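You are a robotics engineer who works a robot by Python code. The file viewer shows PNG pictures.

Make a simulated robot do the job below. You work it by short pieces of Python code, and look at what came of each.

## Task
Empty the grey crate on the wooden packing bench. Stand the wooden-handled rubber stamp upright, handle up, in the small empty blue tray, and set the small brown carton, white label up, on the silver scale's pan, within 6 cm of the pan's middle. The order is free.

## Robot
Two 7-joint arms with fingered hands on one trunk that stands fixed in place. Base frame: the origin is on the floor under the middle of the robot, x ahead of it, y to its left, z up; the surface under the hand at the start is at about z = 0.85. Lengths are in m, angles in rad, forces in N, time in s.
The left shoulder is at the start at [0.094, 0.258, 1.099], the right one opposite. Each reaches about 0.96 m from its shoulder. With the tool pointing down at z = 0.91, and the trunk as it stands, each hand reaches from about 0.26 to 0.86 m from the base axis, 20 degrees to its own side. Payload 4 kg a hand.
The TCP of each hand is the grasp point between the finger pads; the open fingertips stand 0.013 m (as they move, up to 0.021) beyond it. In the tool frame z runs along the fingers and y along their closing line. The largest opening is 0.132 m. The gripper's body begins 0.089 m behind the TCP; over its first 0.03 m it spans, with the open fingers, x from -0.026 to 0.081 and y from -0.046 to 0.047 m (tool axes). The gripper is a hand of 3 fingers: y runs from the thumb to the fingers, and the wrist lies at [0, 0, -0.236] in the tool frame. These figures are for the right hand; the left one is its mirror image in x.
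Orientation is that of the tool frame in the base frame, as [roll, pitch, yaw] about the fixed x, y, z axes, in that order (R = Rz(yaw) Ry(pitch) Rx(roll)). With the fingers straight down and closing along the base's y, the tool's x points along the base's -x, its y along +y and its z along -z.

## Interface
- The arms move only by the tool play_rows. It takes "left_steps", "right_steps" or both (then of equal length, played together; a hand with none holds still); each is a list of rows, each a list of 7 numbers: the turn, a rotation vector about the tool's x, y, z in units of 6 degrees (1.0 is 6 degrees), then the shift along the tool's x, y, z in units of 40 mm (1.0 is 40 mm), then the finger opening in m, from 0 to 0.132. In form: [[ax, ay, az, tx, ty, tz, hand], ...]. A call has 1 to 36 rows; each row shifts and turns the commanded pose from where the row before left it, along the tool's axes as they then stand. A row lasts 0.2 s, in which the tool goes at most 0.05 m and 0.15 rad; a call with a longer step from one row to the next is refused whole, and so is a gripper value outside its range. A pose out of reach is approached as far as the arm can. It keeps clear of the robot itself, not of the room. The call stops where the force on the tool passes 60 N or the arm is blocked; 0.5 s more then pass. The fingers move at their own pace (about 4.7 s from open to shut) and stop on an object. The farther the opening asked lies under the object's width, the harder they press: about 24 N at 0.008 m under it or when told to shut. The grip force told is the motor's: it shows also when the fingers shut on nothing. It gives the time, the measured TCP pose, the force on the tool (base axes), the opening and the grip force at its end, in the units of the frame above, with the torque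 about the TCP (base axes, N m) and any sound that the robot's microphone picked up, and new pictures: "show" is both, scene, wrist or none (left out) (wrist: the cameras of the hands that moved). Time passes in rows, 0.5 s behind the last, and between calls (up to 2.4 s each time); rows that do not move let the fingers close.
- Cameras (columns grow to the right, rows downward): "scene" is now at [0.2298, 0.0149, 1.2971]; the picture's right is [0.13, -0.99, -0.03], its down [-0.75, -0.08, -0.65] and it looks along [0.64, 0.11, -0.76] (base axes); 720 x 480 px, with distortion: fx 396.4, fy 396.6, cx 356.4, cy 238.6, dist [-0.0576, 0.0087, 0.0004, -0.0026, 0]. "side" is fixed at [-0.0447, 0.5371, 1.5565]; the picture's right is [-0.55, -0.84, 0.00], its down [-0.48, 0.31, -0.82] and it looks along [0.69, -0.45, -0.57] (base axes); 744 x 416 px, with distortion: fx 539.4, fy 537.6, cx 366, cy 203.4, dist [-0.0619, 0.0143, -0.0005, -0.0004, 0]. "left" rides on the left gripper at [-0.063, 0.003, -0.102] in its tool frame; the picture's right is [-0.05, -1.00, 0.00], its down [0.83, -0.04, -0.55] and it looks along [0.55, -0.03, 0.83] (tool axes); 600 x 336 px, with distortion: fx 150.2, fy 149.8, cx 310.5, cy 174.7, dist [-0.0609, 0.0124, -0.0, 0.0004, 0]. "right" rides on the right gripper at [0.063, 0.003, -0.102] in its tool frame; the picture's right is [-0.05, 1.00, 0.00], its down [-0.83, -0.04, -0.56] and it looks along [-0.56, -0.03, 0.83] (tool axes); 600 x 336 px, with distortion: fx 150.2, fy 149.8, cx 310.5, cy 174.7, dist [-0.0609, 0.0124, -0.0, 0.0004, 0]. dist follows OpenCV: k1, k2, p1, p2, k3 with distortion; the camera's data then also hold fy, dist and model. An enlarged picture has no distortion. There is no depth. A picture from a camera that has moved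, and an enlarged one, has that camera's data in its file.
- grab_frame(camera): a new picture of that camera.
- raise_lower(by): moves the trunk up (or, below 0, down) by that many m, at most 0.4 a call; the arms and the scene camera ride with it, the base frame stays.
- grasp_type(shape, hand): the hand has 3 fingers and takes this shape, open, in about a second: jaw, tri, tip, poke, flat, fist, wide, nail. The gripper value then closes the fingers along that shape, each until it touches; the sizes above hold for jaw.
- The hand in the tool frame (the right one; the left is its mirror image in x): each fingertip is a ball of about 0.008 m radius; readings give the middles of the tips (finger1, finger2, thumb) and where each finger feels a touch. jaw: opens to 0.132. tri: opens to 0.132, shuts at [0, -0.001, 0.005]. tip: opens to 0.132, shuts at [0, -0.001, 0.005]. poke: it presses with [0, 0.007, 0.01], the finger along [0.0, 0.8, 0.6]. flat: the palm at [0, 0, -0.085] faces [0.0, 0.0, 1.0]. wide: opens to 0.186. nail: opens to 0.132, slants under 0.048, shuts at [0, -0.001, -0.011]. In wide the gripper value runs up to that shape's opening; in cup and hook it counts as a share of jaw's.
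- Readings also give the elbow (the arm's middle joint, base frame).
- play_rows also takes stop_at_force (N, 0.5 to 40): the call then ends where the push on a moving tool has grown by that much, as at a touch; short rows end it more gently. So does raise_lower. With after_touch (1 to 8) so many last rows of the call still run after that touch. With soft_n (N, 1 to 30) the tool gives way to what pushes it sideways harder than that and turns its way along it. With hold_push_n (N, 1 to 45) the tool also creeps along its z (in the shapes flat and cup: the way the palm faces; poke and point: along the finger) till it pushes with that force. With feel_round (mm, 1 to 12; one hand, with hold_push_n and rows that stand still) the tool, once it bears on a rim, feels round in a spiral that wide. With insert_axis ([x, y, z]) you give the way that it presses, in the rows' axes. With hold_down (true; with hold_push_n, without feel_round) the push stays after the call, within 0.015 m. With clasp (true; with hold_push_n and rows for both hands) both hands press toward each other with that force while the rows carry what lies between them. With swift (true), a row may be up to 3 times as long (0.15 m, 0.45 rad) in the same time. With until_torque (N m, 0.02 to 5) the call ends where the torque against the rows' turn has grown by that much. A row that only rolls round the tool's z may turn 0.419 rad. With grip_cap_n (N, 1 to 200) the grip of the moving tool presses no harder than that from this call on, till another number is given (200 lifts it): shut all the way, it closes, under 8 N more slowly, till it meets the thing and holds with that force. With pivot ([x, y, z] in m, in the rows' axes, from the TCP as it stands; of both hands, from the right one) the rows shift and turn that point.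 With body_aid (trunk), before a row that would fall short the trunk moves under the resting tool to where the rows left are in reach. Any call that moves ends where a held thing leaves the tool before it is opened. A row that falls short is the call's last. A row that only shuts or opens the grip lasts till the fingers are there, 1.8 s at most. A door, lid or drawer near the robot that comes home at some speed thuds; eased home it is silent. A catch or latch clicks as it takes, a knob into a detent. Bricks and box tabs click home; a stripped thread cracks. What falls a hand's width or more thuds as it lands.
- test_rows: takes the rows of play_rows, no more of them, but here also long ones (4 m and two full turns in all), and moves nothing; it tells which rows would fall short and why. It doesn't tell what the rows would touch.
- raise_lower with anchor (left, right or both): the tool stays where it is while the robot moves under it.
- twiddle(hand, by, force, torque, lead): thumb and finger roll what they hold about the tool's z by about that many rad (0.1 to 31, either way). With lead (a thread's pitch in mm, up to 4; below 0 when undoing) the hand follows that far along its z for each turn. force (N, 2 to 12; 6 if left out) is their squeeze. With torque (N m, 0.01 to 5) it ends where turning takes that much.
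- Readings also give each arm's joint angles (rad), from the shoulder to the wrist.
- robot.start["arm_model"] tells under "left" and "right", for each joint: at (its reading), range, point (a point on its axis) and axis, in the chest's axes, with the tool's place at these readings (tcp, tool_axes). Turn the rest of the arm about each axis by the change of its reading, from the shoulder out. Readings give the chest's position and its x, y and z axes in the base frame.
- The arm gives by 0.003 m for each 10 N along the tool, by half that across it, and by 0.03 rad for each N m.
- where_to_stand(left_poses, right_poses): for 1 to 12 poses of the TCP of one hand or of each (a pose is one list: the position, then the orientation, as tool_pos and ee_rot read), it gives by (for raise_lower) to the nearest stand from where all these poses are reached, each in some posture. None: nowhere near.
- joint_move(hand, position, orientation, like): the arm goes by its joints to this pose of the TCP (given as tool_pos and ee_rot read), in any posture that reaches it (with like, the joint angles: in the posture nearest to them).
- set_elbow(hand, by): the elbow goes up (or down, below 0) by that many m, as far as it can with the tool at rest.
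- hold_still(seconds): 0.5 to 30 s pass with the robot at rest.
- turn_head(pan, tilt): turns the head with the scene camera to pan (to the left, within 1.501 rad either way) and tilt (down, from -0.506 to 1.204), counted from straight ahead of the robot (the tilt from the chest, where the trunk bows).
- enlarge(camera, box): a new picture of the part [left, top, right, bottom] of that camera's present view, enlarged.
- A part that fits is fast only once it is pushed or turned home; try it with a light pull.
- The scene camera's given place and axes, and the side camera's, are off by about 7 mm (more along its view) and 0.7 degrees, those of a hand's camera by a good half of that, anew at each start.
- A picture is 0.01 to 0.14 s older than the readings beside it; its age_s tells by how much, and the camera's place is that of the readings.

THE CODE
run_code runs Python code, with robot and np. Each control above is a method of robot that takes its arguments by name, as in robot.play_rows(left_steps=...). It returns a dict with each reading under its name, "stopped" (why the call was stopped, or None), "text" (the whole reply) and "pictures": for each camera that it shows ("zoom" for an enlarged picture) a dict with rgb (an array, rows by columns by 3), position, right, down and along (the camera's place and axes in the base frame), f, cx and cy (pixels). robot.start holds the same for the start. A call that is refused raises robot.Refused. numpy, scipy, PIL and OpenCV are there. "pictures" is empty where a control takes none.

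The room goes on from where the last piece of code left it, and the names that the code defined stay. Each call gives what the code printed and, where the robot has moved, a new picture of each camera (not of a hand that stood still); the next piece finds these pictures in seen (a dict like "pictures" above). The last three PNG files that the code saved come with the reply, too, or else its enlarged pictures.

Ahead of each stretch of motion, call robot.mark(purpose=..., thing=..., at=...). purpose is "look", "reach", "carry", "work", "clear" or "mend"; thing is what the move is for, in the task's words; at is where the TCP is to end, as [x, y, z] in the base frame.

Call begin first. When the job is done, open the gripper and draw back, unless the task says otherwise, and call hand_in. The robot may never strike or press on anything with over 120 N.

Request:
begin()

```text
The code runs in /workdir/runs/start0.
t: 0.0
left_tool_pos: [0.5305, 0.4571, 1.1842]
left_ee_rot: [-3.14, 0.0, -3.141]
left_force: [-0.4, 0.7, 0.1]
left_ft_torque: [0.01, 0.05, 0.05]
left_opening: 0.1321
left_finger_force: 0.0
left_shape: jaw
left_fingertips: [[-0.0119, 0.0741, 0.0049], [0.0122, 0.0743, 0.0054], [0.0002, -0.0751, 0.0047]]
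left_joint angles: [2.88, 1.059, -2.192, 1.288, -1.211, 2.016, -1.415]
left_elbow: [0.2001, 0.5435, 1.2536]
right_tool_pos: [0.5628, -0.0517, 1.1604]
right_ee_rot: [-3.138, -0.001, -3.14]
right_force: [-0.9, -0.3, -1.1]
right_ft_torque: [-0.01, 0.0, -0.02]
right_opening: 0.132
right_finger_force: 0.1
right_shape: jaw
right_fingertips: [[0.0126, 0.0747, 0.0051], [-0.011, 0.0739, 0.0047], [-0.0002, -0.075, 0.004]]
right_joint angles: [2.225, 0.356, -1.36, 1.223, -1.316, 2.011, 2.536]
right_elbow: [0.3934, -0.3445, 1.2343]
trunk travel left (down, up): [-0.144, 0.317]
chest position: [0.0615, 0.0009, 1.1082]
chest axes: [[0.9659, -0.0006, -0.2589], [0.0002, 1.0, -0.0015], [0.2589, 0.0014, 0.9659]]
head pan, tilt: [0.138, 0.6]
at 0 s; pictures: scene, right, left, side
```

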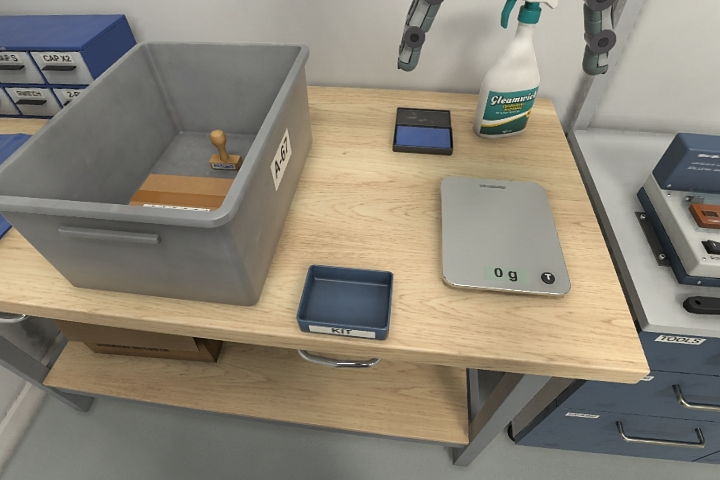

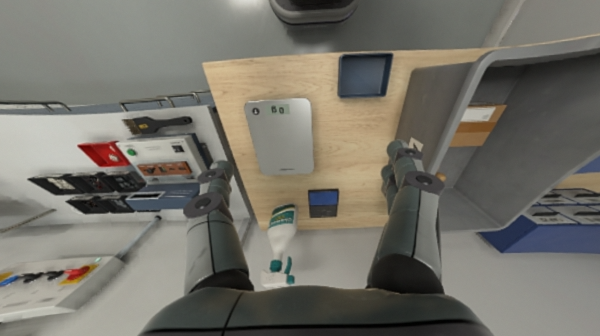

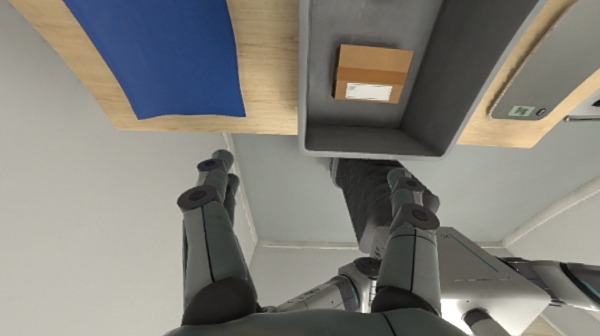

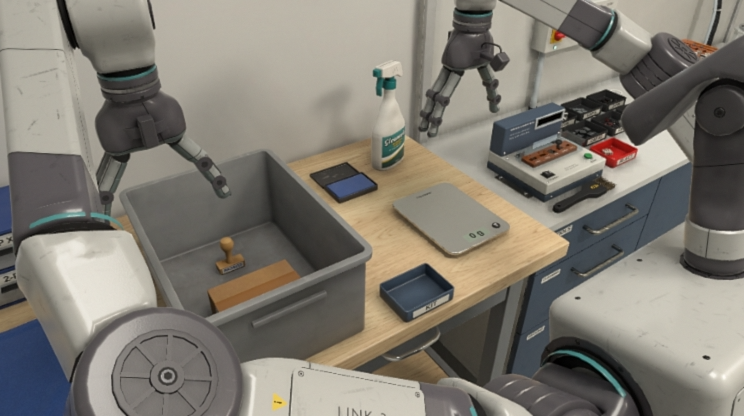

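```python
import json
s=robot.start
print(s.keys())
for k,v in s['pictures'].items():
    print(k,{a:(b if a!='rgb' else b.shape) for a,b in v.items()})
print(s['arm_model'])
z1=robot.enlarge(camera='scene',box=[110,110,290,230])
z2=robot.enlarge(camera='side',box=[180,215,330,320])
z3=robot.enlarge(camera='left',box=[290,0,460,130])
print(z1['text'])
print({a:(b if a!='rgb' else b.shape) for a,b in z1['pictures']['zoom'].items()})
```

```text
dict_keys(['stopped', 'text', 't', 'left_tool_pos', 'left_ee_rot', 'left_force', 'left_ft_torque', 'left_opening', 'left_finger_force', 'left_shape', 'left_fingertips', 'left_joint angles', 'left_elbow', 'right_tool_pos', 'right_ee_rot', 'right_force', 'right_ft_torque', 'right_opening', 'right_finger_force', 'right_shape', 'right_fingertips', 'right_joint angles', 'right_elbow', 'trunk travel left (down, up)', 'chest position', 'chest axes', 'head pan, tilt', 'pictures', 'arm_model'])
scene {'position': array([0.2298, 0.0149, 1.2971]), 'right': array([ 0.1319, -0.9907, -0.0339]), 'down': array([-0.7542, -0.0781, -0.6519]), 'along': array([ 0.6432,  0.1116, -0.7575]), 'f': 396.4, 'cx': 356.4, 'cy': 238.6, 'fy': 396.6, 'dist': array([-0.0576,  0.0087,  0.0004, -0.0026,  0.    ]), 'model': 'radial', 'age_s': 0.039, 'rgb': (480, 720, 3)}
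right {'position': array([ 0.5004, -0.0501,  1.26  ]), 'right': array([ 0.0528,  0.9986, -0.0017]), 'down': array([ 0.8312, -0.043 ,  0.5543]), 'along': array([ 0.5535, -0.0306, -0.8323]), 'f': 150.2, 'cx': 310.5, 'cy': 174.7, 'fy': 149.8, 'dist': array([-0.0609,  0.0124, -0.    ,  0.0004,  0.    ]), 'model': 'radial', 'age_s': 0.046, 'rgb': (336, 600, 3)}
left {'position': array([0.5937, 0.4618, 1.2869]), 'right': array([ 0.0519, -0.9987,  0.001 ]), 'down': array([-0.8302, -0.0426,  0.5559]), 'along': array([-0.5552, -0.0297, -0.8313]), 'f': 150.2, 'cx': 310.5, 'cy': 174.7, 'fy': 149.8, 'dist': array([-0.0609,  0.0124, -0.    ,  0.0004,  0.    ]), 'model': 'radial', 'age_s': 0.031, 'rgb': (336, 600, 3)}
side {'position': array([-0.0447,  0.5371,  1.5565]), 'right': array([-0.5459, -0.8379,  0.    ]), 'down': array([-0.4806,  0.3131, -0.8192]), 'along': array([ 0.6863, -0.4472, -0.5736]), 'f': 539.4, 'cx': 366.0, 'cy': 203.4, 'fy': 537.6, 'dist': array([-0.0619,  0.0143, -0.0005, -0.0004,  0.    ]), 'model': 'radial', 'age_s': 0.091, 'rgb': (416, 744, 3)}
{'left': {'at': [2.88067, 1.05854, -2.19126, 1.28788, -1.21196, 2.01603, -1.41564], 'range': [[-1.15192, 2.96706], [-0.40143, 2.56563], [-2.56563, 2.56563], [0.03491, 2.51327], [-2.86234, 2.86234], [-2.00713, 2.00713], [-3.00197, 3.00197]], 'point': [[0.0342, 0.183, 0.0001], [0.0342, 0.2565, 0.0003], [0.0468, 0.3453, 0.0487], [0.0996, 0.5398, 0.1787], [0.1858, 0.5529, 0.2657], [0.3653, 0.4531, 0.4275], [0.3798, 0.4532, 0.3744]], 'axis': [[0.0004, -1.0, -0.0015], [-0.9674, -0.0007, 0.2531], [-0.1237, -0.871, -0.4754], [0.6587, 0.2862, -0.6958], [-0.7472, 0.1402, -0.6497], [0.1486, 0.988, 0.0424], [-0.2628, -0.0018, 0.9648]], 'slides': [False, False, False, False, False, False, False], 'tcp': [0.4275, 0.4535, 0.1995], 'tool_axes':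 [[-0.9649, 0.0, -0.2628], [-0.0005, 1.0, 0.0018], [0.2628, 0.0018, -0.9648]]}, 'right': {'at': [2.22477, 0.35622, -1.36014, 1.22365, -1.3165, 2.01149, 2.53544], 'range': [[-1.15192, 2.96706], [-0.40143, 2.56563], [-2.56563, 2.56563], [0.03491, 2.51327], [-2.86234, 2.86234], [-2.00713, 2.00713], [-3.00197, 3.00197]], 'point': [[0.0343, -0.1863, -0.0004], [0.0344, -0.2598, -0.0005], [0.1099, -0.2954, 0.0579], [0.2905, -0.3496, 0.2061], [0.3568, -0.2813, 0.2844], [0.4026, -0.0561, 0.4092], [0.4171, -0.056, 0.3561]], 'axis': [[0.0004, -1.0, -0.0015], [0.6124, 0.0014, -0.7906], [0.7411, -0.3492, 0.5734], [-0.6564, -0.1973, 0.7281], [0.3848, 0.7426, 0.5482], [-0.7931, 0.5698, -0.2152], [0.2629, 0.0016, -0.9648]], 'slides': [False, False, False, False, False, False, False], 'tcp': [0.4647, -0.0557, 0.1811], 'tool_axes': [[-0.9648, 0.0001, -0.2629], [-0.0004, 1.0, 0.0015], [0.2629, 0.0016, -0.9648]]}}
3.88 times; it has an f, cx and cy of its own
{'position': array([0.2298, 0.0149, 1.2971]), 'right': array([ 0.1319, -0.9907, -0.0339]), 'down': array([-0.7542, -0.0781, -0.6519]), 'along': array([ 0.6432,  0.1116, -0.7575]), 'f': 1538.2, 'cx': 977.8, 'cy': 513.5, 'age_s': 0.039, 'rgb': (482, 720, 3)}
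at 0 s; pictures: 002_zoom.png, 003_zoom.png, 004_zoom.png
```

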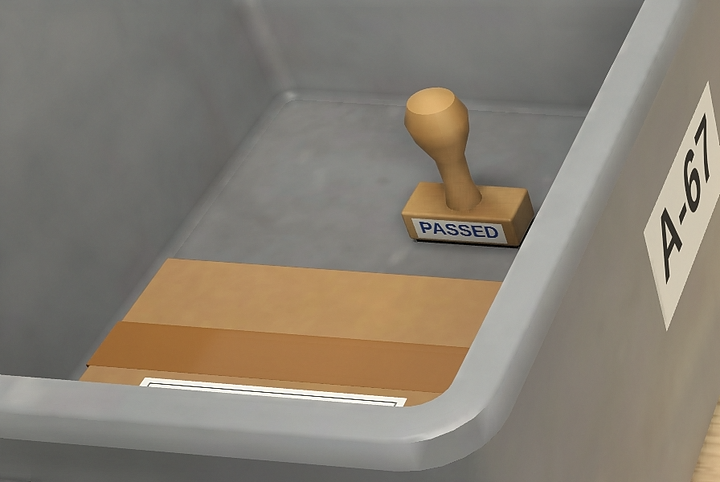

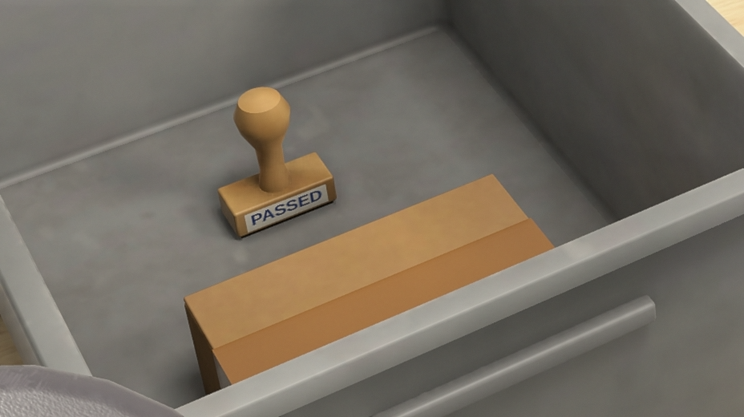

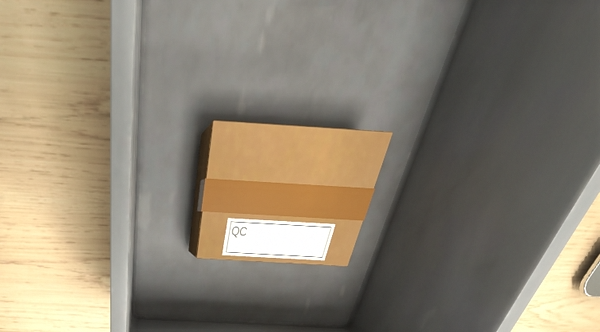

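```python
import cv2
from PIL import Image
from scipy.spatial.transform import Rotation as Rot
def ray(c,u,v):
    fx=c['f']; fy=c.get('fy',fx)
    K=np.array([[fx,0,c['cx']],[0,fy,c['cy']],[0,0,1]])
    d=c.get('dist',None)
    if d is not None:
        p=cv2.undistortPoints(np.array([[[u,v]]],float),K,np.array(d,float))[0,0]
    else: p=[(u-c['cx'])/fx,(v-c['cy'])/fy]
    r=np.array(c['right'])*p[0]+np.array(c['down'])*p[1]+np.array(c['along'])
    return np.array(c['position'],float),r/np.linalg.norm(r)
def onz(c,u,v,z):
    o,r=ray(c,u,v); return o+r*(z-o[2])/r[2]
def tri(*obs):
    A=np.zeros((3,3));b=np.zeros(3);rs=[]
    for c,u,v in obs:
        o,r=ray(c,u,v);M=np.eye(3)-np.outer(r,r);A+=M;b+=M@o;rs.append((o,M))
    p=np.linalg.solve(A,b)
    return p.round(4),[round(float(np.linalg.norm(M@(p-o))),4) for o,M in rs]
def proj(c,p):
    d=np.array(p)-c['position'];x=d@c['right'];y=d@c['down'];z=d@c['along']
    x/=z;y/=z
    k=c.get('dist',None)
    if k is not None:
        r2=x*x+y*y;q=1+k[0]*r2+k[1]*r2*r2
        x,y=x*q+2*k[2]*x*y+k[3]*(r2+2*x*x),y*q+k[2]*(r2+2*y*y)+2*k[3]*x*y
    return np.array([c['f']*x+c['cx'],c.get('fy',c['f'])*y+c['cy']])
np.set_printoptions(precision=4,suppress=True)
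Z1=z1['pictures']['zoom'];Z2=z2['pictures']['zoom'];Z3=z3['pictures']['zoom']
P=s['pictures']
print('stamp top',tri((Z1,430,100),(Z2,259,99)))
print('stamp base front-left bottom',tri((Z1,414,241),(Z2,240,238)))
print('stamp base front-right bottom',tri((Z1,519,248),(Z2,335,203)))
print('stamp base top fl',tri((Z1,402,213),(Z2,235,214)))
print('stamp base top fr',tri((Z1,512,222),(Z2,334,177)))
print('stamp base top br',tri((Z1,528,189),(Z2,316,152)))
print('stamp base top bl',tri((Z1,419,181),(Z2,219,188)))
print('carton far left',tri((Z1,168,258),(Z2,184,298),(Z3,213,121)))
print('carton far right',tri((Z2,492,174),(Z3,393,132)))
print('carton tape far left',tri((Z1,122,322),(Z2,213,349),(Z3,206,179)))
print('carton tape far right',tri((Z2,529,218),(Z3,375,188)))
print('carton tape near left',tri((Z1,88,366),(Z3,202,211)))
z4=robot.enlarge(camera='scene',box=[280,245,420,350])
z5=robot.enlarge(camera='side',box=[360,165,530,335])
z6=robot.enlarge(camera='scene',box=[420,165,600,310])
```

```text
stamp top (array([0.7495, 0.3303, 0.9271]), [0.0007, 0.0007])
stamp base front-left bottom (array([0.7376, 0.355 , 0.8597]), [0.0011, 0.0011])
stamp base front-right bottom (array([0.7385, 0.3061, 0.8581]), [0.0007, 0.0007])
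stamp base top fl (array([0.7371, 0.3551, 0.8757]), [0.0009, 0.0009])
stamp base top fr (array([0.7376, 0.3046, 0.8743]), [0.0012, 0.0012])
stamp base top br (array([0.7603, 0.3047, 0.8746]), [0.0009, 0.0009])
stamp base top bl (array([0.7585, 0.3551, 0.8767]), [0.0007, 0.0007])
carton far left (array([0.6518, 0.4045, 0.9165]), [0.0004, 0.0012, 0.0011])
carton far right (array([0.6531, 0.2575, 0.9161]), [0.0008, 0.0008])
carton tape far left (array([0.6146, 0.4045, 0.9169]), [0.0008, 0.0012, 0.0009])
carton tape far right (array([0.616 , 0.2571, 0.9171]), [0.0006, 0.0006])
carton tape near left (array([0.5911, 0.4054, 0.9158]), [0.0005, 0.0005])
at 0 s; pictures: 005_zoom.png, 006_zoom.png, 007_zoom.png
```

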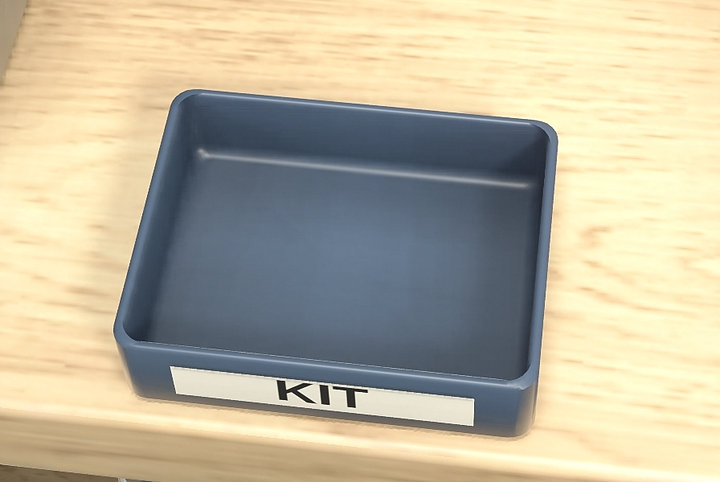

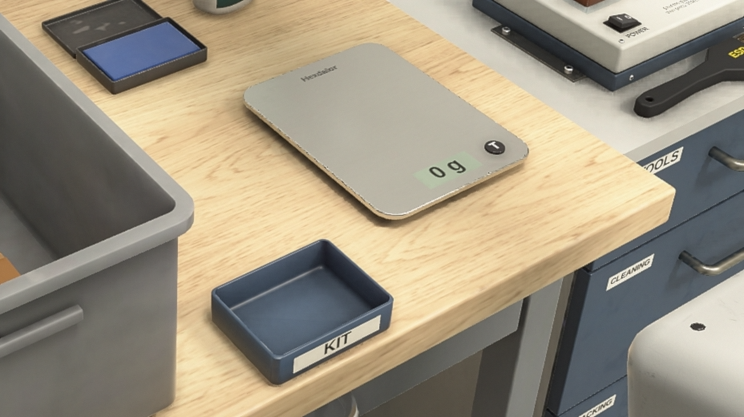

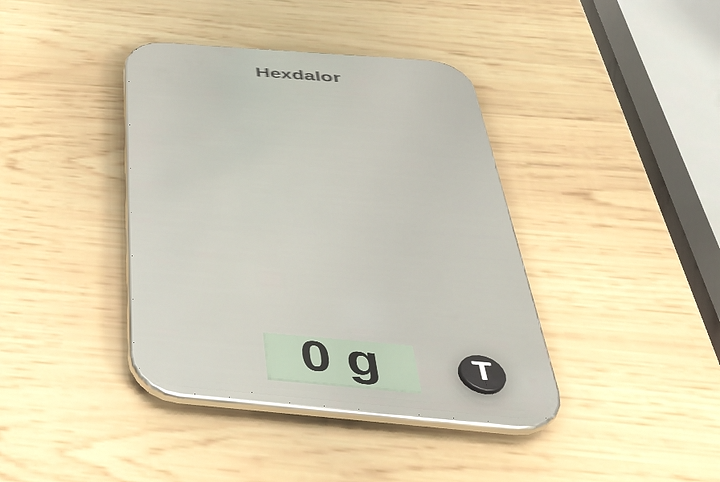

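```python
Z4=z4['pictures']['zoom'];Z5=z5['pictures']['zoom'];Z6=z6['pictures']['zoom']
print('carton near left',onz(Z3,197,256,.9165),'near right',onz(Z3,347,267,.9165))
print('tray corners')
print(tri((Z4,180,92),(Z5,211,290)),tri((Z4,553,124),(Z5,324,238)),tri((Z4,531,384),(Z5,394,298)),tri((Z4,118,341),(Z5,278,359)))
print('tray label',tri((Z4,170,366),(Z5,293,359)),tri((Z4,474,399),(Z5,380,315)),tri((Z4,474,426),(Z5,380,330)))
print('T',tri((Z6,482,371),(Z5,494,146)))
print('0',tri((Z6,315,356),(Z5,436,172)))
print('Hexdalor',tri((Z6,298,74),(Z5,319,73)))
for uv in [(126,42),(468,60),(570,432),(130,396)]: print(onz(Z6,*uv,.872))
print('crate rim')
print('near right',tri((P['scene'],224,222),(P['side'],371,253)))
print('far right',tri((P['scene'],307,46),(P['side'],267,149)))
print('far left',tri((P['scene'],138,42),(P['side'],121,191)))
z7=robot.enlarge(camera='left',box=[270,60,510,190])
z8=robot.enlarge(camera='right',box=[225,40,415,190])
z9=robot.enlarge(camera='scene',box=[0,20,340,320])
```

```text
carton near left [0.5554 0.4045 0.9165] near right [0.5535 0.2578 0.9165]
tray corners
(array([0.5332, 0.1303, 0.8824]), [0.0025, 0.0025]) (array([0.5348, 0.0229, 0.8805]), [0.0026, 0.0026]) (array([0.452 , 0.0227, 0.8833]), [0.0029, 0.0029]) (array([0.4516, 0.1296, 0.8824]), [0.0019, 0.0019])
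tray label (array([0.4503, 0.1165, 0.8753]), [0.0025, 0.0025]) (array([0.4501, 0.0369, 0.8754]), [0.0027, 0.0027]) (array([0.449 , 0.0367, 0.8615]), [0.0022, 0.0022])
T (array([ 0.5543, -0.1792,  0.8734]), [0.0032, 0.0032])
0 (array([ 0.5578, -0.1165,  0.8695]), [0.0034, 0.0034])
Hexdalor (array([ 0.7308, -0.1264,  0.8682]), [0.0031, 0.0031])
[ 0.7379 -0.0421  0.872 ]
[ 0.7397 -0.2064  0.872 ]
[ 0.526  -0.2072  0.872 ]
[ 0.5244 -0.0424  0.872 ]
crate rim
near right (array([0.4753, 0.1875, 1.022 ]), [0.0031, 0.0031])
far right (array([0.856 , 0.187 , 1.0268]), [0.0007, 0.0007])
far left (array([0.8432, 0.4723, 1.0367]), [0.0006, 0.0006])
at 0 s; pictures: 008_zoom.png, 009_zoom.png, 010_zoom.png
```

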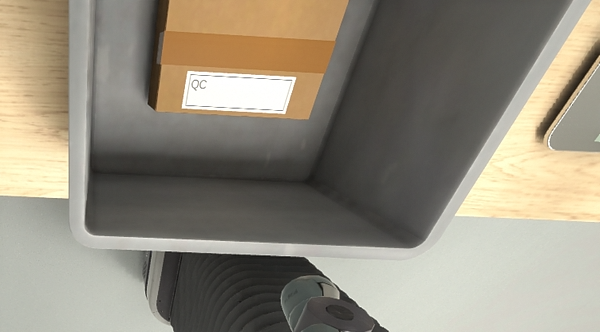

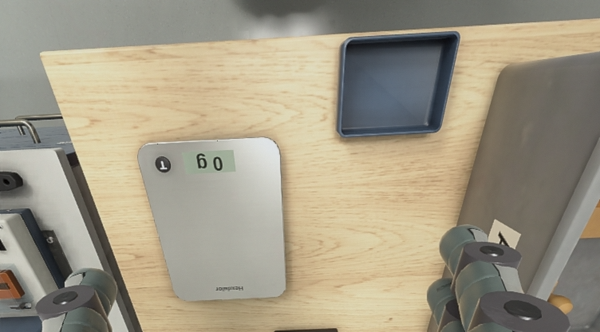

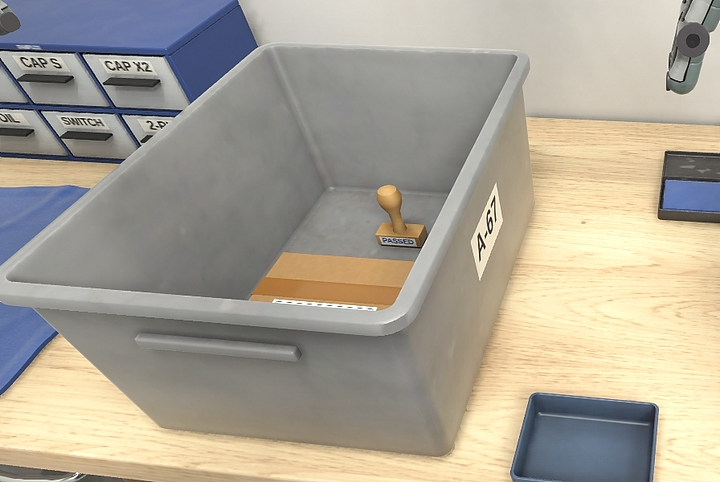

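```python
Z7=z7['pictures']['zoom'];Z8=z8['pictures']['zoom'];Z9=z9['pictures']['zoom']
print('inner rim near right',tri((Z7,417,246),(Z9,390,306)))
print('inner rim near left',tri((Z7,87,233),(Z9,7,277)))
for uv in [(270,44),(520,54),(531,56),(404,322),(465,200),(200,310),(200,295),(400,49)]: print(uv,onz(Z9,*uv,1.025))
print('floor near corners',onz(Z7,92,173,.856),onz(Z7,308,182,.856))
print('T',tri((Z6,482,371),(Z5,494,146),(Z8,163,164)))
print('Hex',tri((Z6,298,74),(Z5,319,73),(Z8,230,288)))
print('tray',[onz(Z8,*uv,.882) for uv in [(344,38),(460,30),(440,132),(337,136)]])

def Rdown(deg): return Rot.from_euler('z',deg,degrees=True)*Rot.from_matrix(np.diag([-1.,1,-1]))
def pose(r,h): return np.array(r[h+'_tool_pos'],float),Rot.from_euler('xyz',r[h+'_ee_rot'])
def curve(pts,rad=0.06):
    pts=[np.array(p,float) for p in pts];out=[pts[0]]
    for i in range(1,len(pts)-1):
        a,b,c=pts[i-1],pts[i],pts[i+1]
        r=rad[i-1] if isinstance(rad,(list,tuple)) else rad
        la,lc=np.linalg.norm(a-b),np.linalg.norm(c-b)
        ra=min(r,la*(1 if i==1 else .5));rc=min(r,lc*(1 if i==len(pts)-2 else .5))
        p0=b+(a-b)/la*ra;p2=b+(c-b)/lc*rc
        for t in np.linspace(0,1,20): out.append((1-t)**2*p0+2*t*(1-t)*b+t*t*p2)
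    out.append(pts[-1]);out=np.array(out)
    d=np.r_[0,np.cumsum(np.linalg.norm(np.diff(out,axis=0),axis=1))]
    return out,d
def prof(n,ramp=3):
    v=np.array([min(1,(i+.7)/ramp,(n-i-.3)/ramp) for i in range(n)]);return np.cumsum(v)/v.sum()
def plan(p0,R0,pts,R1,grip,step=0.03,n=None,rad=0.06,rot_span=(0,1)):
    c,d=curve([p0]+list(pts),rad)
    rv=(R0.inv()*R1).as_rotvec()
    if n is None: n=int(np.ceil(max(d[-1]/step,np.linalg.norm(rv)/0.12/(rot_span[1]-rot_span[0]))))+2
    rows=[];p=np.array(p0,float);R=R0;path=[]
    for i,u in enumerate(prof(n)):
        q=np.array([np.interp(u*d[-1],d,c[:,k]) for k in range(3)])
        w=np.clip((u-rot_span[0])/(rot_span[1]-rot_span[0]),0,1)
        Rn=R0*Rot.from_rotvec(rv*w)
        g=grip(u) if callable(grip) else grip
        rows.append(list((R.inv()*Rn).as_rotvec()/np.radians(6))+list(R.inv().apply(q-p)/0.04)+[g])
        p,R=q,Rn;path.append(q)
    return [[float(x) for x in r] for r in rows],np.array(path)
R90=Rdown(90);e=list(R90.as_euler('xyz'))
print(R90.as_matrix())
print(robot.where_to_stand(left_poses=[[.749,.33,.912]+e,[.749,.33,1.05]+e,[.492,.076,.912]+e,[.492,.076,1.12]+e,[.603,.331,.885]+e,[.603,.331,1.11]+e,[.635,-.125,.9]+e,[.635,-.125,1.05]+e])['text'])
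pl,Rl=pose(s,'left');pr,Rr=pose(s,'right')
L,path=plan(pl,Rl,[[.735,.335,1.09],[.749,.33,.985]],R90,0.07,rad=.08,rot_span=(0,.9))
Rr_rows,_=plan(pr,Rr,[[.47,-.36,1.15]],Rr,0.132,n=len(L))
print(len(L));print(path)
print(robot.test_rows(left_steps=L,right_steps=Rr_rows)['text'])
```

```text
inner rim near right (array([0.4804, 0.1944, 1.0296]), [0.0015, 0.0015])
inner rim near left (array([0.479 , 0.4641, 1.0336]), [0.0001, 0.0001])
(270, 44) [0.8697 0.4803 1.025 ]
(520, 54) [0.8595 0.1945 1.025 ]
(531, 56) [0.8554 0.1819 1.025 ]
(404, 322) [0.4734 0.1827 1.025 ]
(465, 200) [0.6035 0.1803 1.025 ]
(200, 310) [0.4703 0.3211 1.025 ]
(200, 295) [0.4836 0.3292 1.025 ]
(400, 49) [0.8647 0.3276 1.025 ]
floor near corners [0.4771 0.4626 0.856 ] [0.48   0.1981 0.856 ]
T (array([ 0.5643, -0.1891,  0.862 ]), [0.0055, 0.0033, 0.0028])
Hex (array([ 0.7416, -0.1337,  0.8596]), [0.0056, 0.0027, 0.0033])
tray [array([0.4623, 0.0125, 0.882 ]), array([0.4622, 0.1191, 0.882 ]), array([0.5459, 0.1202, 0.882 ]), array([0.5439, 0.0101, 0.882 ])]
[[-0. -1.  0.]
 [-1.  0.  0.]
 [-0.  0. -1.]]
by: None
17
[[0.535  0.4544 1.1821]
 [0.5459 0.4479 1.1771]
 [0.5633 0.4375 1.1691]
 [0.5826 0.426  1.1602]
 [0.6019 0.4145 1.1513]
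 [0.6211 0.403  1.1424]
 [0.6404 0.3915 1.1336]
 [0.6597 0.3799 1.1247]
 [0.6789 0.3685 1.1155]
 [0.697  0.3578 1.1037]
 [0.7132 0.3484 1.0884]
 [0.7265 0.3409 1.0698]
 [0.7365 0.3355 1.0485]
 [0.743  0.3323 1.0255]
 [0.7464 0.3309 1.0041]
 [0.7483 0.3303 0.9906]
 [0.749  0.33   0.985 ]]
every row is in reach
left fingertips at the last pose, as now bent (base frame): [[0.674, 0.341, 0.983], [0.674, 0.317, 0.983], [0.823, 0.329, 0.984]]
right fingertips at the last pose, as now bent (base frame): [[0.456, -0.288, 1.144], [0.48, -0.288, 1.144], [0.468, -0.437, 1.145]]
at 0 s; pictures: scene, side
```

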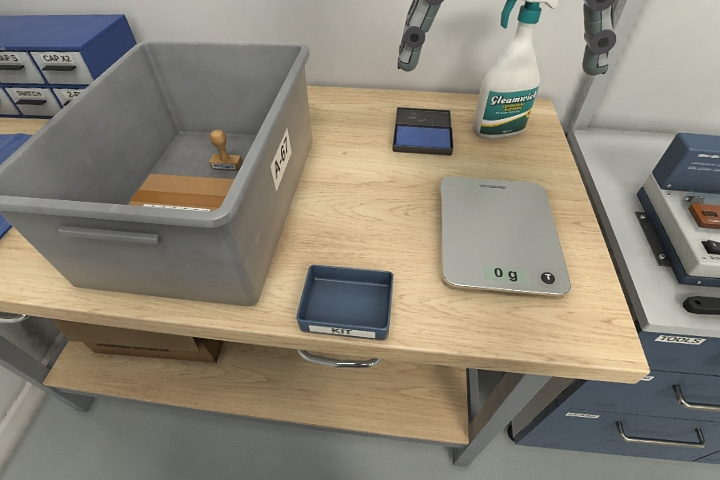

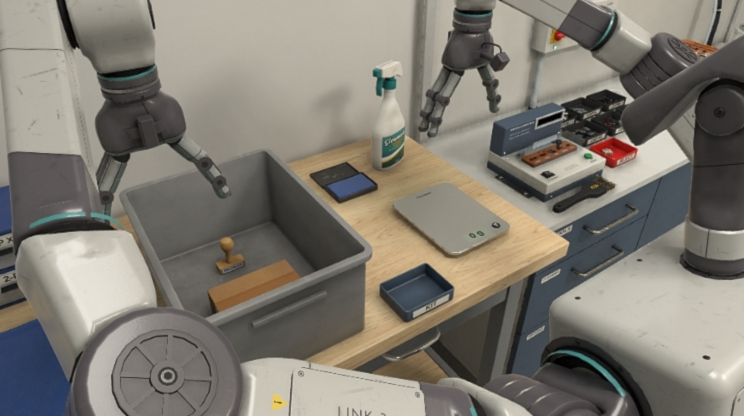

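```python
for p in [[.749,.33,.912],[.749,.33,1.05],[.492,.076,.912],[.492,.076,1.12],[.55,.18,1.12],[.603,.331,.885],[.603,.331,1.11],[.62,.05,1.10],[.635,-.125,.9],[.635,-.125,.97],[.635,-.125,1.05],[.62,-.1,.9]]:
    print(p,robot.where_to_stand(left_poses=[p+e])['text'])
for yaw in (90,-90):
  e2=list(Rdown(yaw).as_euler('xyz'))
  for p in [[.603,.331,.885],[.603,.331,1.11],[.635,-.125,.9]]:
    print('right',yaw,p,robot.where_to_stand(right_poses=[p+e2])['text'])
def longrows(p0,R0,poses,g):
    rows=[];p=np.array(p0);R=R0
    for q,Rn in poses:
        q=np.array(q,float)
        rows.append([float(x) for x in list((R.inv()*Rn).as_rotvec()/np.radians(6))+list(R.inv().apply(q-p)/0.04)+[g]]);p,R=q,Rn
    return rows
print(robot.test_rows(left_steps=longrows(pl,Rl,[(q,R90) for q in [[.735,.335,1.09],[.749,.33,.912],[.749,.33,1.0],[.6,.25,1.12],[.492,.076,1.12],[.492,.076,.912],[.492,.076,1.08],[.603,.331,1.08],[.603,.331,.885],[.603,.331,1.1],[.62,.05,1.1],[.635,-.125,.97],[.635,-.125,.9]]],.1))['text'])
```

```text
[0.749, 0.33, 0.912] by: -0.1
[0.749, 0.33, 1.05] by: 0.0
[0.492, 0.076, 0.912] by: 0.0
[0.492, 0.076, 1.12] by: 0.0
[0.55, 0.18, 1.12] by: 0.0
[0.603, 0.331, 0.885] by: 0.0
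[0.603, 0.331, 1.11] by: 0.0
[0.62, 0.05, 1.1] by: 0.0
[0.635, -0.125, 0.9] by: None
[0.635, -0.125, 0.97] by: None
[0.635, -0.125, 1.05] by: None
[0.62, -0.1, 0.9] by: 0.1
right 90 [0.603, 0.331, 0.885] by: None
right 90 [0.603, 0.331, 1.11] by: None
right 90 [0.635, -0.125, 0.9] by: 0.0
right -90 [0.603, 0.331, 0.885] by: None
right -90 [0.603, 0.331, 1.11] by: None
right -90 [0.635, -0.125, 0.9] by: 0.0
left hand would fall short: row 12, 13 (row 12: the arm would meet the other arm; short by 0.148 m and 0.0 rad; another posture of the arm reaches the last pose; with body_aid the robot looks for a place from which the rows are in reach)
left fingertips at the last pose, as now bent (base frame): [[0.56, -0.114, 0.897], [0.56, -0.138, 0.897], [0.709, -0.126, 0.898]]
at 0 s; pictures: scene, side
```

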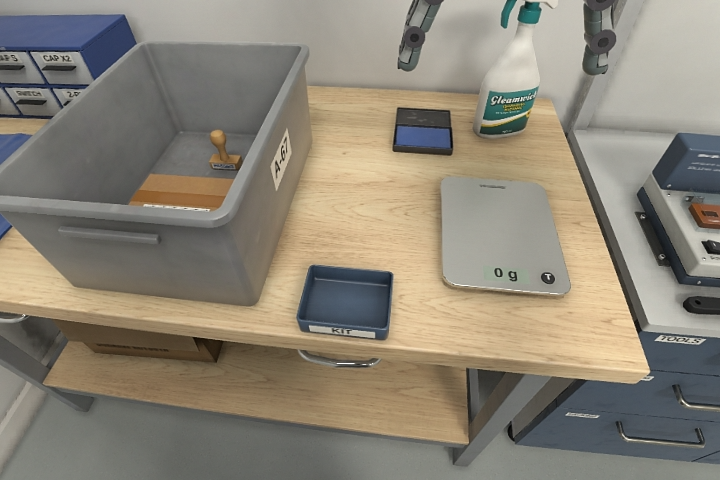

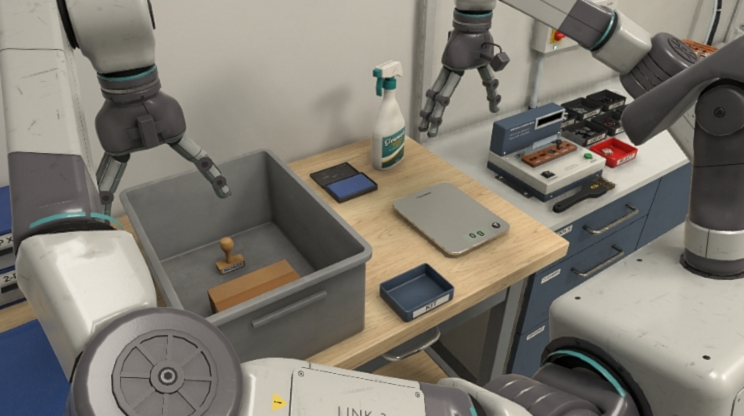

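```python
wps=[[.735,.335,1.09],[.749,.33,.912],[.749,.33,1.0],[.6,.25,1.12],[.492,.076,1.12],[.492,.076,.912],[.492,.076,1.08],[.603,.331,1.08],[.603,.331,.885],[.603,.331,1.1],[.62,.05,1.1],[.635,-.125,.97],[.635,-.125,.9]]
Lt=longrows(pl,Rl,[(q,R90) for q in wps],.1)
for park in ([.47,-.36,1.15],[.45,-.42,1.15]):
    Rt=longrows(pr,Rr,[(park,Rr)]*len(wps),.132)
    print(robot.test_rows(left_steps=Lt,right_steps=Rt)['text'])
AM=s['arm_model']
def fk(h,q,r=s):
    m=AM[h];T=np.eye(4);pts=[]
    for i in range(7):
        a=np.array(m['axis'][i]);p=np.array(m['point'][i])
        pts.append(T[:3,:3]@p+T[:3,3])
        Rm=Rot.from_rotvec(a/np.linalg.norm(a)*(q[i]-m['at'][i])).as_matrix()
        Ti=np.eye(4);Ti[:3,:3]=Rm;Ti[:3,3]=p-Rm@p;T=T@Ti
    C=np.array(r['chest axes']).T;c=np.array(r['chest position'])
    p=C@(T[:3,:3]@np.array(m['tcp'])+T[:3,3])+c
    R=C@T[:3,:3]@np.array(m['tool_axes']).T
    return p,R,[C@x+c for x in pts]
print(fk('left',s['left_joint angles']))
from scipy.optimize import least_squares
def ik(h,p,R,q0,r=s):
    rg=np.array(AM[h]['range']);q0=np.clip(q0,rg[:,0]+1e-3,rg[:,1]-1e-3)
    def f(q):
        a,b,_=fk(h,q,r);return np.r_[(a-p),0.3*(Rot.from_matrix(b).inv()*R).as_rotvec(),0.001*(q-q0)]
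    o=least_squares(f,q0,bounds=(rg[:,0],rg[:,1]));return o.x,np.linalg.norm(o.fun[:6])
q=np.array(s['left_joint angles'])
for w in wps:
    q,er=ik('left',np.array(w),R90,q);print(w,q.round(2),round(er,4),fk('left',q)[2][3].round(3))
```

```text
every row is in reach
left fingertips at the last pose, as now bent (base frame): [[0.56, -0.114, 0.897], [0.56, -0.138, 0.897], [0.709, -0.126, 0.898]]
right fingertips at the last pose, as now bent (base frame): [[0.456, -0.288, 1.144], [0.48, -0.288, 1.144], [0.468, -0.437, 1.145]]
right hand would fall short: row 1, 2, 3, 4, 5, 6, 7, 8, 9, 10, 11, 12, 13 (row 1: joint 1, 6 at its end (1 is at the shoulder); short by 0.022 m and 0.0 rad; another posture of the arm reaches the last pose; with body_aid the robot looks for a place from which the rows are in reach)
left fingertips at the last pose, as now bent (base frame): [[0.56, -0.114, 0.897], [0.56, -0.138, 0.897], [0.709, -0.126, 0.898]]
right fingertips at the last pose, as now bent (base frame): [[0.436, -0.348, 1.144], [0.46, -0.348, 1.144], [0.448, -0.497, 1.145]]
(array([0.5261, 0.4544, 1.189 ]), array([[-1.    , -0.0005,  0.0026],
       [-0.0005,  1.    , -0.0007],
       [-0.0026, -0.0007, -0.9999]]), [array([0.0946, 0.1839, 1.0992]), array([0.0947, 0.2574, 1.0993]), array([0.1194, 0.3463, 1.1426]), array([0.2041, 0.541 , 1.254 ]), array([0.31  , 0.5542, 1.3156]), array([0.5254, 0.4546, 1.4253]), array([0.5256, 0.4546, 1.3703])])
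[0.735, 0.335, 1.09] [ 2.37  0.47 -2.23  0.63 -0.98  1.74  0.04] 0.0 [0.373 0.39  1.245]
[0.749, 0.33, 0.912] [ 2.17  0.55 -2.25  0.82 -1.02  1.43  0.13] 0.0 [0.386 0.415 1.183]
[0.749, 0.33, 1.0] [ 2.27  0.51 -2.24  0.73 -1.    1.59  0.09] 0.0 [0.382 0.402 1.213]
[0.6, 0.25, 1.12] [ 2.65  0.7  -2.17  1.34 -0.99  1.71  0.49] 0.0 [0.295 0.458 1.289]
[0.492, 0.076, 1.12] [ 2.72  0.51 -2.05  1.62 -0.82  1.58  0.92] 0.0 [0.301 0.398 1.331]
[0.492, 0.076, 0.912] [ 2.48  0.51 -2.21  1.85 -1.07  1.19  1.06] 0.0 [0.351 0.4   1.273]
[0.492, 0.076, 1.08] [ 2.67  0.53 -2.07  1.69 -0.87  1.51  0.96] 0.0 [0.31  0.404 1.319]
[0.603, 0.331, 1.08] [ 2.65  0.86 -2.24  1.38 -1.08  1.67  0.37] 0.0 [0.272 0.498 1.263]
[0.603, 0.331, 0.885] [ 2.42  0.94 -2.34  1.55 -1.22  1.32  0.44] 0.0 [0.289 0.517 1.204]
[0.603, 0.331, 1.1] [ 2.67  0.84 -2.23  1.34 -1.07  1.71  0.36] 0.0 [0.273 0.494 1.269]
[0.62, 0.05, 1.1] [ 2.52  0.27 -2.09  1.13 -0.85  1.61  0.7 ] 0.0 [0.363 0.321 1.3  ]
[0.635, -0.125, 0.97] [ 2.25 -0.18 -2.13  0.76 -0.83  1.48  0.79] 0.0 [0.402 0.169 1.218]
[0.635, -0.125, 0.9] [ 2.16 -0.18 -2.17  0.81 -0.87  1.37  0.81] 0.0 [0.412 0.172 1.191]
at 0 s; pictures: scene, side
```

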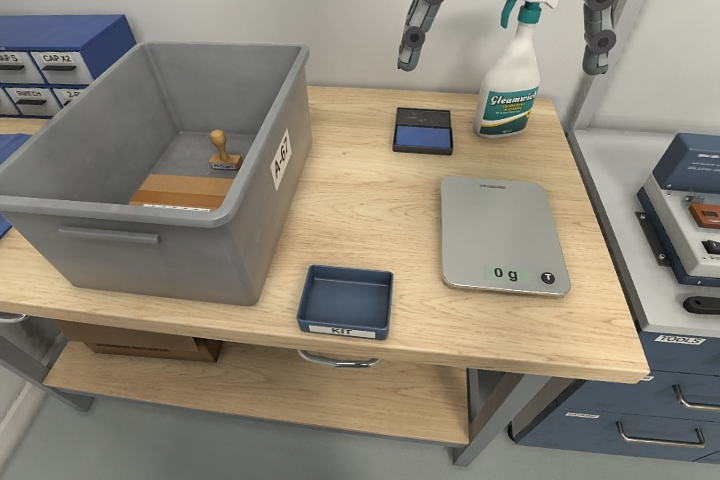

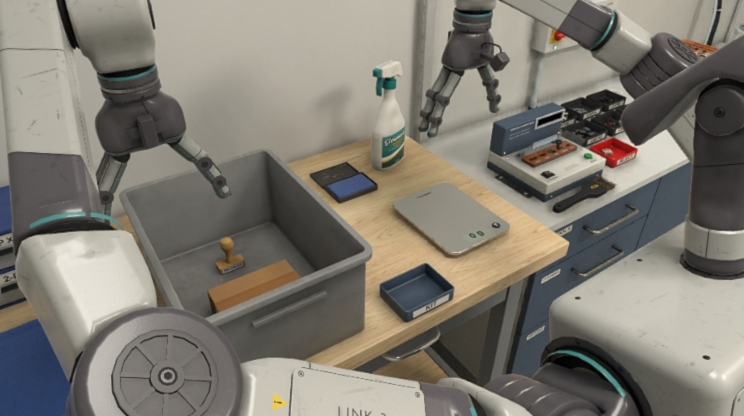

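```python
L,path=plan(pl,Rl,[[.735,.335,1.09],[.749,.33,.97]],R90,0.06,rad=.08,rot_span=(0,.85))
Rr_rows,_=plan(pr,Rr,[[.49,-.36,1.145]],Rr,0.132,n=len(L))
t=robot.test_rows(left_steps=L,right_steps=Rr_rows)['text'];print(t)
assert t.startswith('every row')
robot.mark(purpose='reach',thing='wooden-handled rubber stamp',at=[.749,.33,.912])
r=robot.play_rows(left_steps=L,right_steps=Rr_rows)
print(r['text'])
cmd=np.array([.749,.33,.97])
```

```text
every row is in reach
left fingertips at the last pose, as now bent (base frame): [[0.674, 0.341, 0.968], [0.674, 0.317, 0.968], [0.823, 0.329, 0.969]]
right fingertips at the last pose, as now bent (base frame): [[0.475, -0.287, 1.139], [0.499, -0.287, 1.139], [0.487, -0.436, 1.14]]
t: 4.8
left_tool_pos: [0.7503, 0.3282, 0.9748]
left_ee_rot: [3.138, 0.002, -1.576]
left_force: [0.5, -0.3, -0.6]
left_ft_torque: [-0.02, -0.02, -0.01]
left_opening: 0.06
left_finger_force: 0.1
left_shape: jaw
left_fingertips: [[-0.0118, 0.0374, 0.0048], [0.0121, 0.0387, 0.0048], [0.0, -0.0397, 0.0038]]
left_joint angles: [2.25, 0.546, -2.206, 0.789, -1.038, 1.55, 0.119]
left_elbow: [0.3788, 0.4105, 1.2054]
right_tool_pos: [0.4886, -0.3618, 1.1446]
right_ee_rot: [-3.138, -0.001, -3.14]
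right_force: [-0.1, -0.1, -0.1]
right_ft_torque: [0.02, -0.02, -0.03]
right_opening: 0.132
right_finger_force: 0.1
right_shape: jaw
right_fingertips: [[0.0126, 0.0747, 0.0051], [-0.011, 0.0739, 0.0047], [-0.0002, -0.075, 0.004]]
right_joint angles: [2.642, 1.157, -1.841, 1.641, -1.206, 2.019, 2.093]
right_elbow: [0.2132, -0.557, 1.2101]
left joints allow a turn about the tool's z of: [3.142, -2.967]
right joints allow a turn about the tool's z of: [0.873, -5.061]
trunk travel left (down, up): [-0.144, 0.317]
chest position: [0.0618, 0.0006, 1.1076]
chest axes: [[0.9656, 0.0001, -0.2599], [0.0, 1.0, 0.0005], [0.2599, -0.0005, 0.9656]]
head pan, tilt: [0.138, 0.6]
at 5 s; pictures: scene, right, left, side
```

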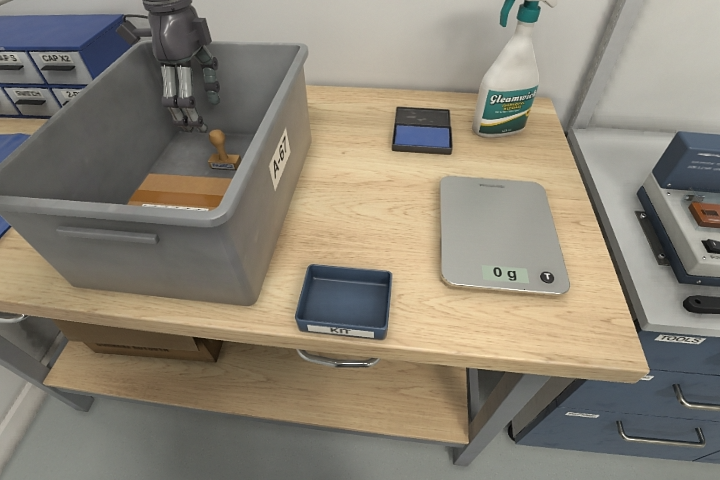

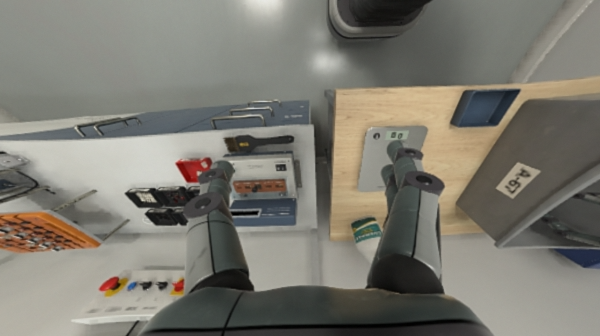

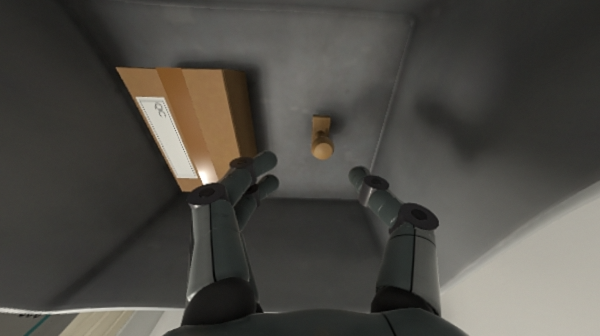

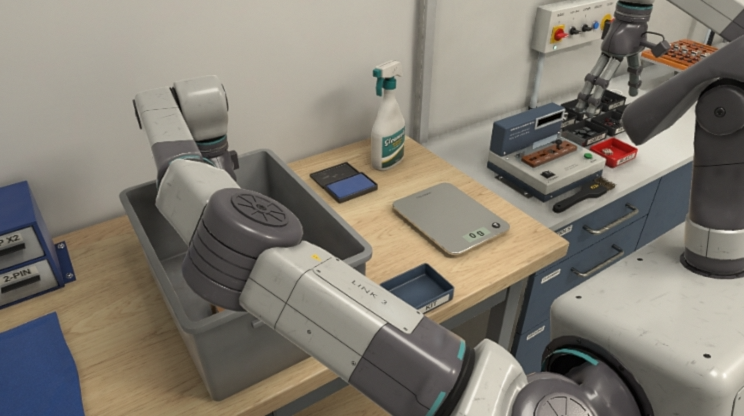

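```python
A=robot.enlarge(camera='left',box=[235,100,395,200]);B=robot.enlarge(camera='scene',box=[145,75,280,180])
ZA=A['pictures']['zoom'];ZB=B['pictures']['zoom']
C_=robot.enlarge(camera='left',box=[90,50,290,205]);ZC=C_['pictures']['zoom']
print(ZA['position'],seen['left']['position'],A.keys())
p,R=pose(r,'left')
for f in r['left_fingertips']:
    w=p+R.apply(f);print(w,proj(ZA,w),proj(ZB,w))
print(proj(ZA,[.7495,.3303,.9271]),proj(ZB,[.7495,.3303,.9271]))
```

```text
[0.7482 0.3929 1.0773] [0.7482 0.3929 1.0773] dict_keys(['stopped', 'text', '3.21 times; it has an f, cx and cy of its own', 'pictures'])
[0.7129 0.3402 0.9702] [131.0354 179.4776] [270.9358 218.383 ]
[0.7115 0.3163 0.9701] [137.1477 259.5486] [336.3625 223.962 ]
[0.79   0.328  0.9709] [434.3814 236.4327] [386.549   99.2245]
[280.8678 155.2094] [377.2728 266.0589]
at 5 s; pictures: 040_zoom.png, 041_zoom.png, 042_zoom.png
```

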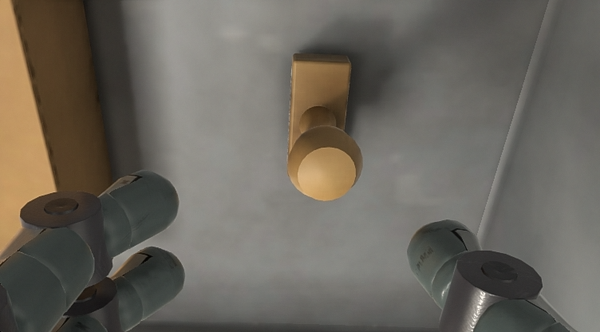

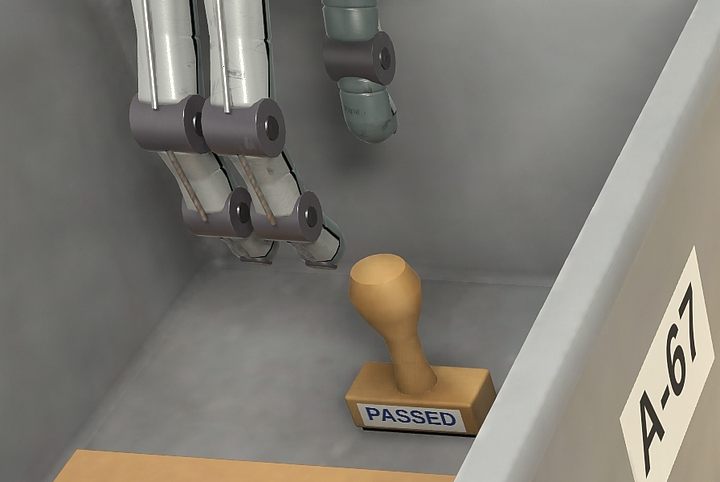

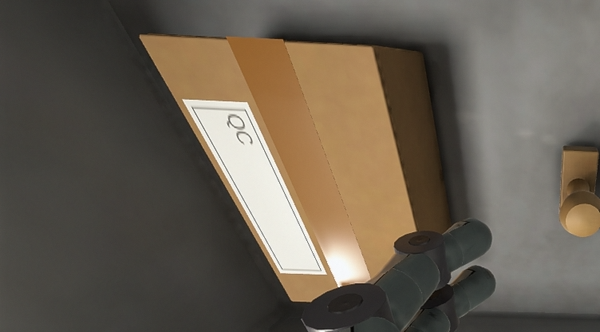

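```python
seen1=dict(seen)
D_=robot.enlarge(camera='right',box=[345,70,535,200]);ZD=D_['pictures']['zoom']
E_=robot.enlarge(camera='side',box=[560,30,690,135]);ZE=E_['pictures']['zoom']
F_=robot.enlarge(camera='right',box=[180,120,450,220]);ZF=F_['pictures']['zoom']
p2,R2=pose(r,'right')
rt1=[p2+R2.apply(f) for f in r['right_fingertips']]
lt1=[p+R.apply(f) for f in r['left_fingertips']]
for w in rt1: print(w,proj(ZE,w),proj(ZF,w))
rt0=[pr+Rr.apply(f) for f in s['right_fingertips']];lt0=[pl+Rl.apply(f) for f in s['left_fingertips']]
for w in rt0: print('r0',proj(P['scene'],w),proj(P['side'],w),proj(Z8,w))
for w in lt0: print('l0',proj(P['side'],w),proj(Z7,w),proj(P['left'],w))
```

```text
[ 0.4759 -0.2871  1.1392] [229.7092 326.1569] [495.1433 116.9195]
[ 0.4995 -0.2879  1.1396] [189.7055 307.1635] [475.7966 172.1655]
[ 0.4889 -0.4368  1.1409] [400.9529 244.1469] [101.9469 167.6502]
r0 [404.6882  52.7441] [431.7695 130.5159] [488.4942 243.5118]
r0 [406.9454  40.1371] [423.1081 124.6441] [468.3239 298.5832]
r0 [592.5905  52.1929] [493.5922 105.6554] [ 93.4705 294.3032]
l0 [ 96.3252 224.7171] [-119.8768  230.3089] [219.3982 149.2167]
l0 [100.3867 235.8442] [-100.6041  290.0784] [227.0283 174.1459]
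l0 [220.7278 190.6385] [309.1121 281.3307] [399.1541 170.4838]
at 5 s; pictures: 043_zoom.png, 044_zoom.png, 045_zoom.png
```

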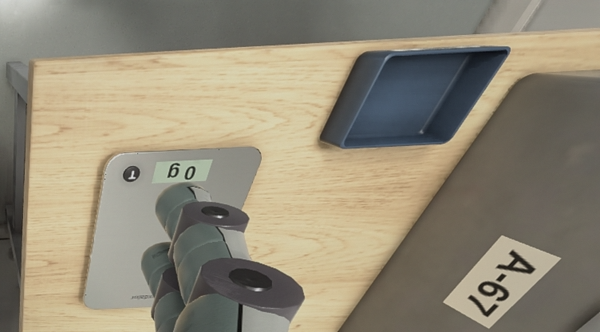

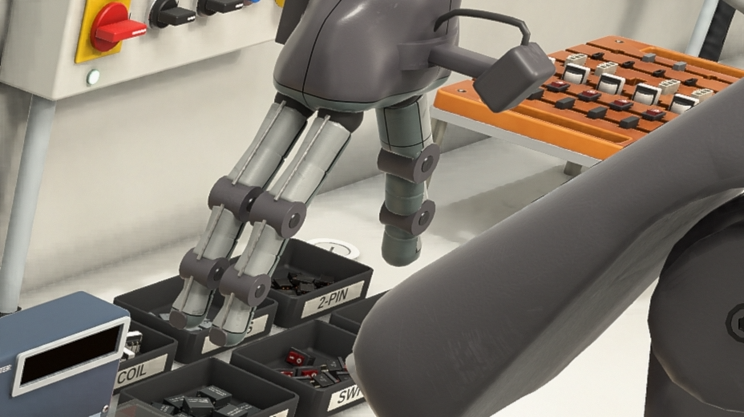

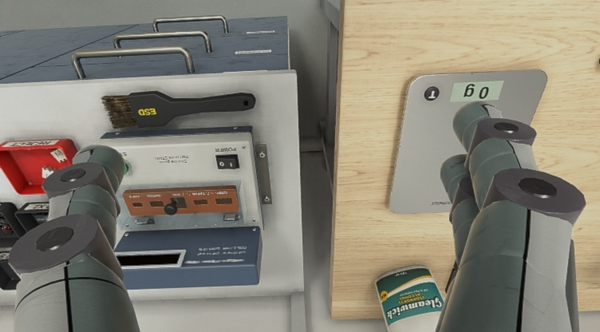

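```python
def crop(c,cx,cy,h=25,k=8,marks=[]):
    x0,y0=int(cx-h),int(cy-h)
    im=cv2.resize(np.ascontiguousarray(c['rgb'][y0:y0+2*h,x0:x0+2*h]),None,fx=k,fy=k,interpolation=cv2.INTER_CUBIC)
    for w in marks:
        u,v=proj(c,w);cv2.circle(im,(int((u-x0+.5)*k),int((v-y0+.5)*k)),3,(255,0,0),-1)
    cv2.putText(im,f'{x0},{y0}',(5,15),0,.5,(255,255,0));return im
ims=[crop(P['scene'],410,60,marks=rt0),crop(P['scene'],597,62,marks=rt0),crop(P['side'],430,125,marks=rt0),crop(P['side'],495,105,marks=rt0),crop(P['side'],222,190,marks=lt0),crop(P['side'],105,205,marks=lt0)]
Image.fromarray(np.vstack([np.hstack(ims[:3]),np.hstack(ims[3:])])).save('tips.png')
```

```text
at 5 s; pictures: tips.png
```

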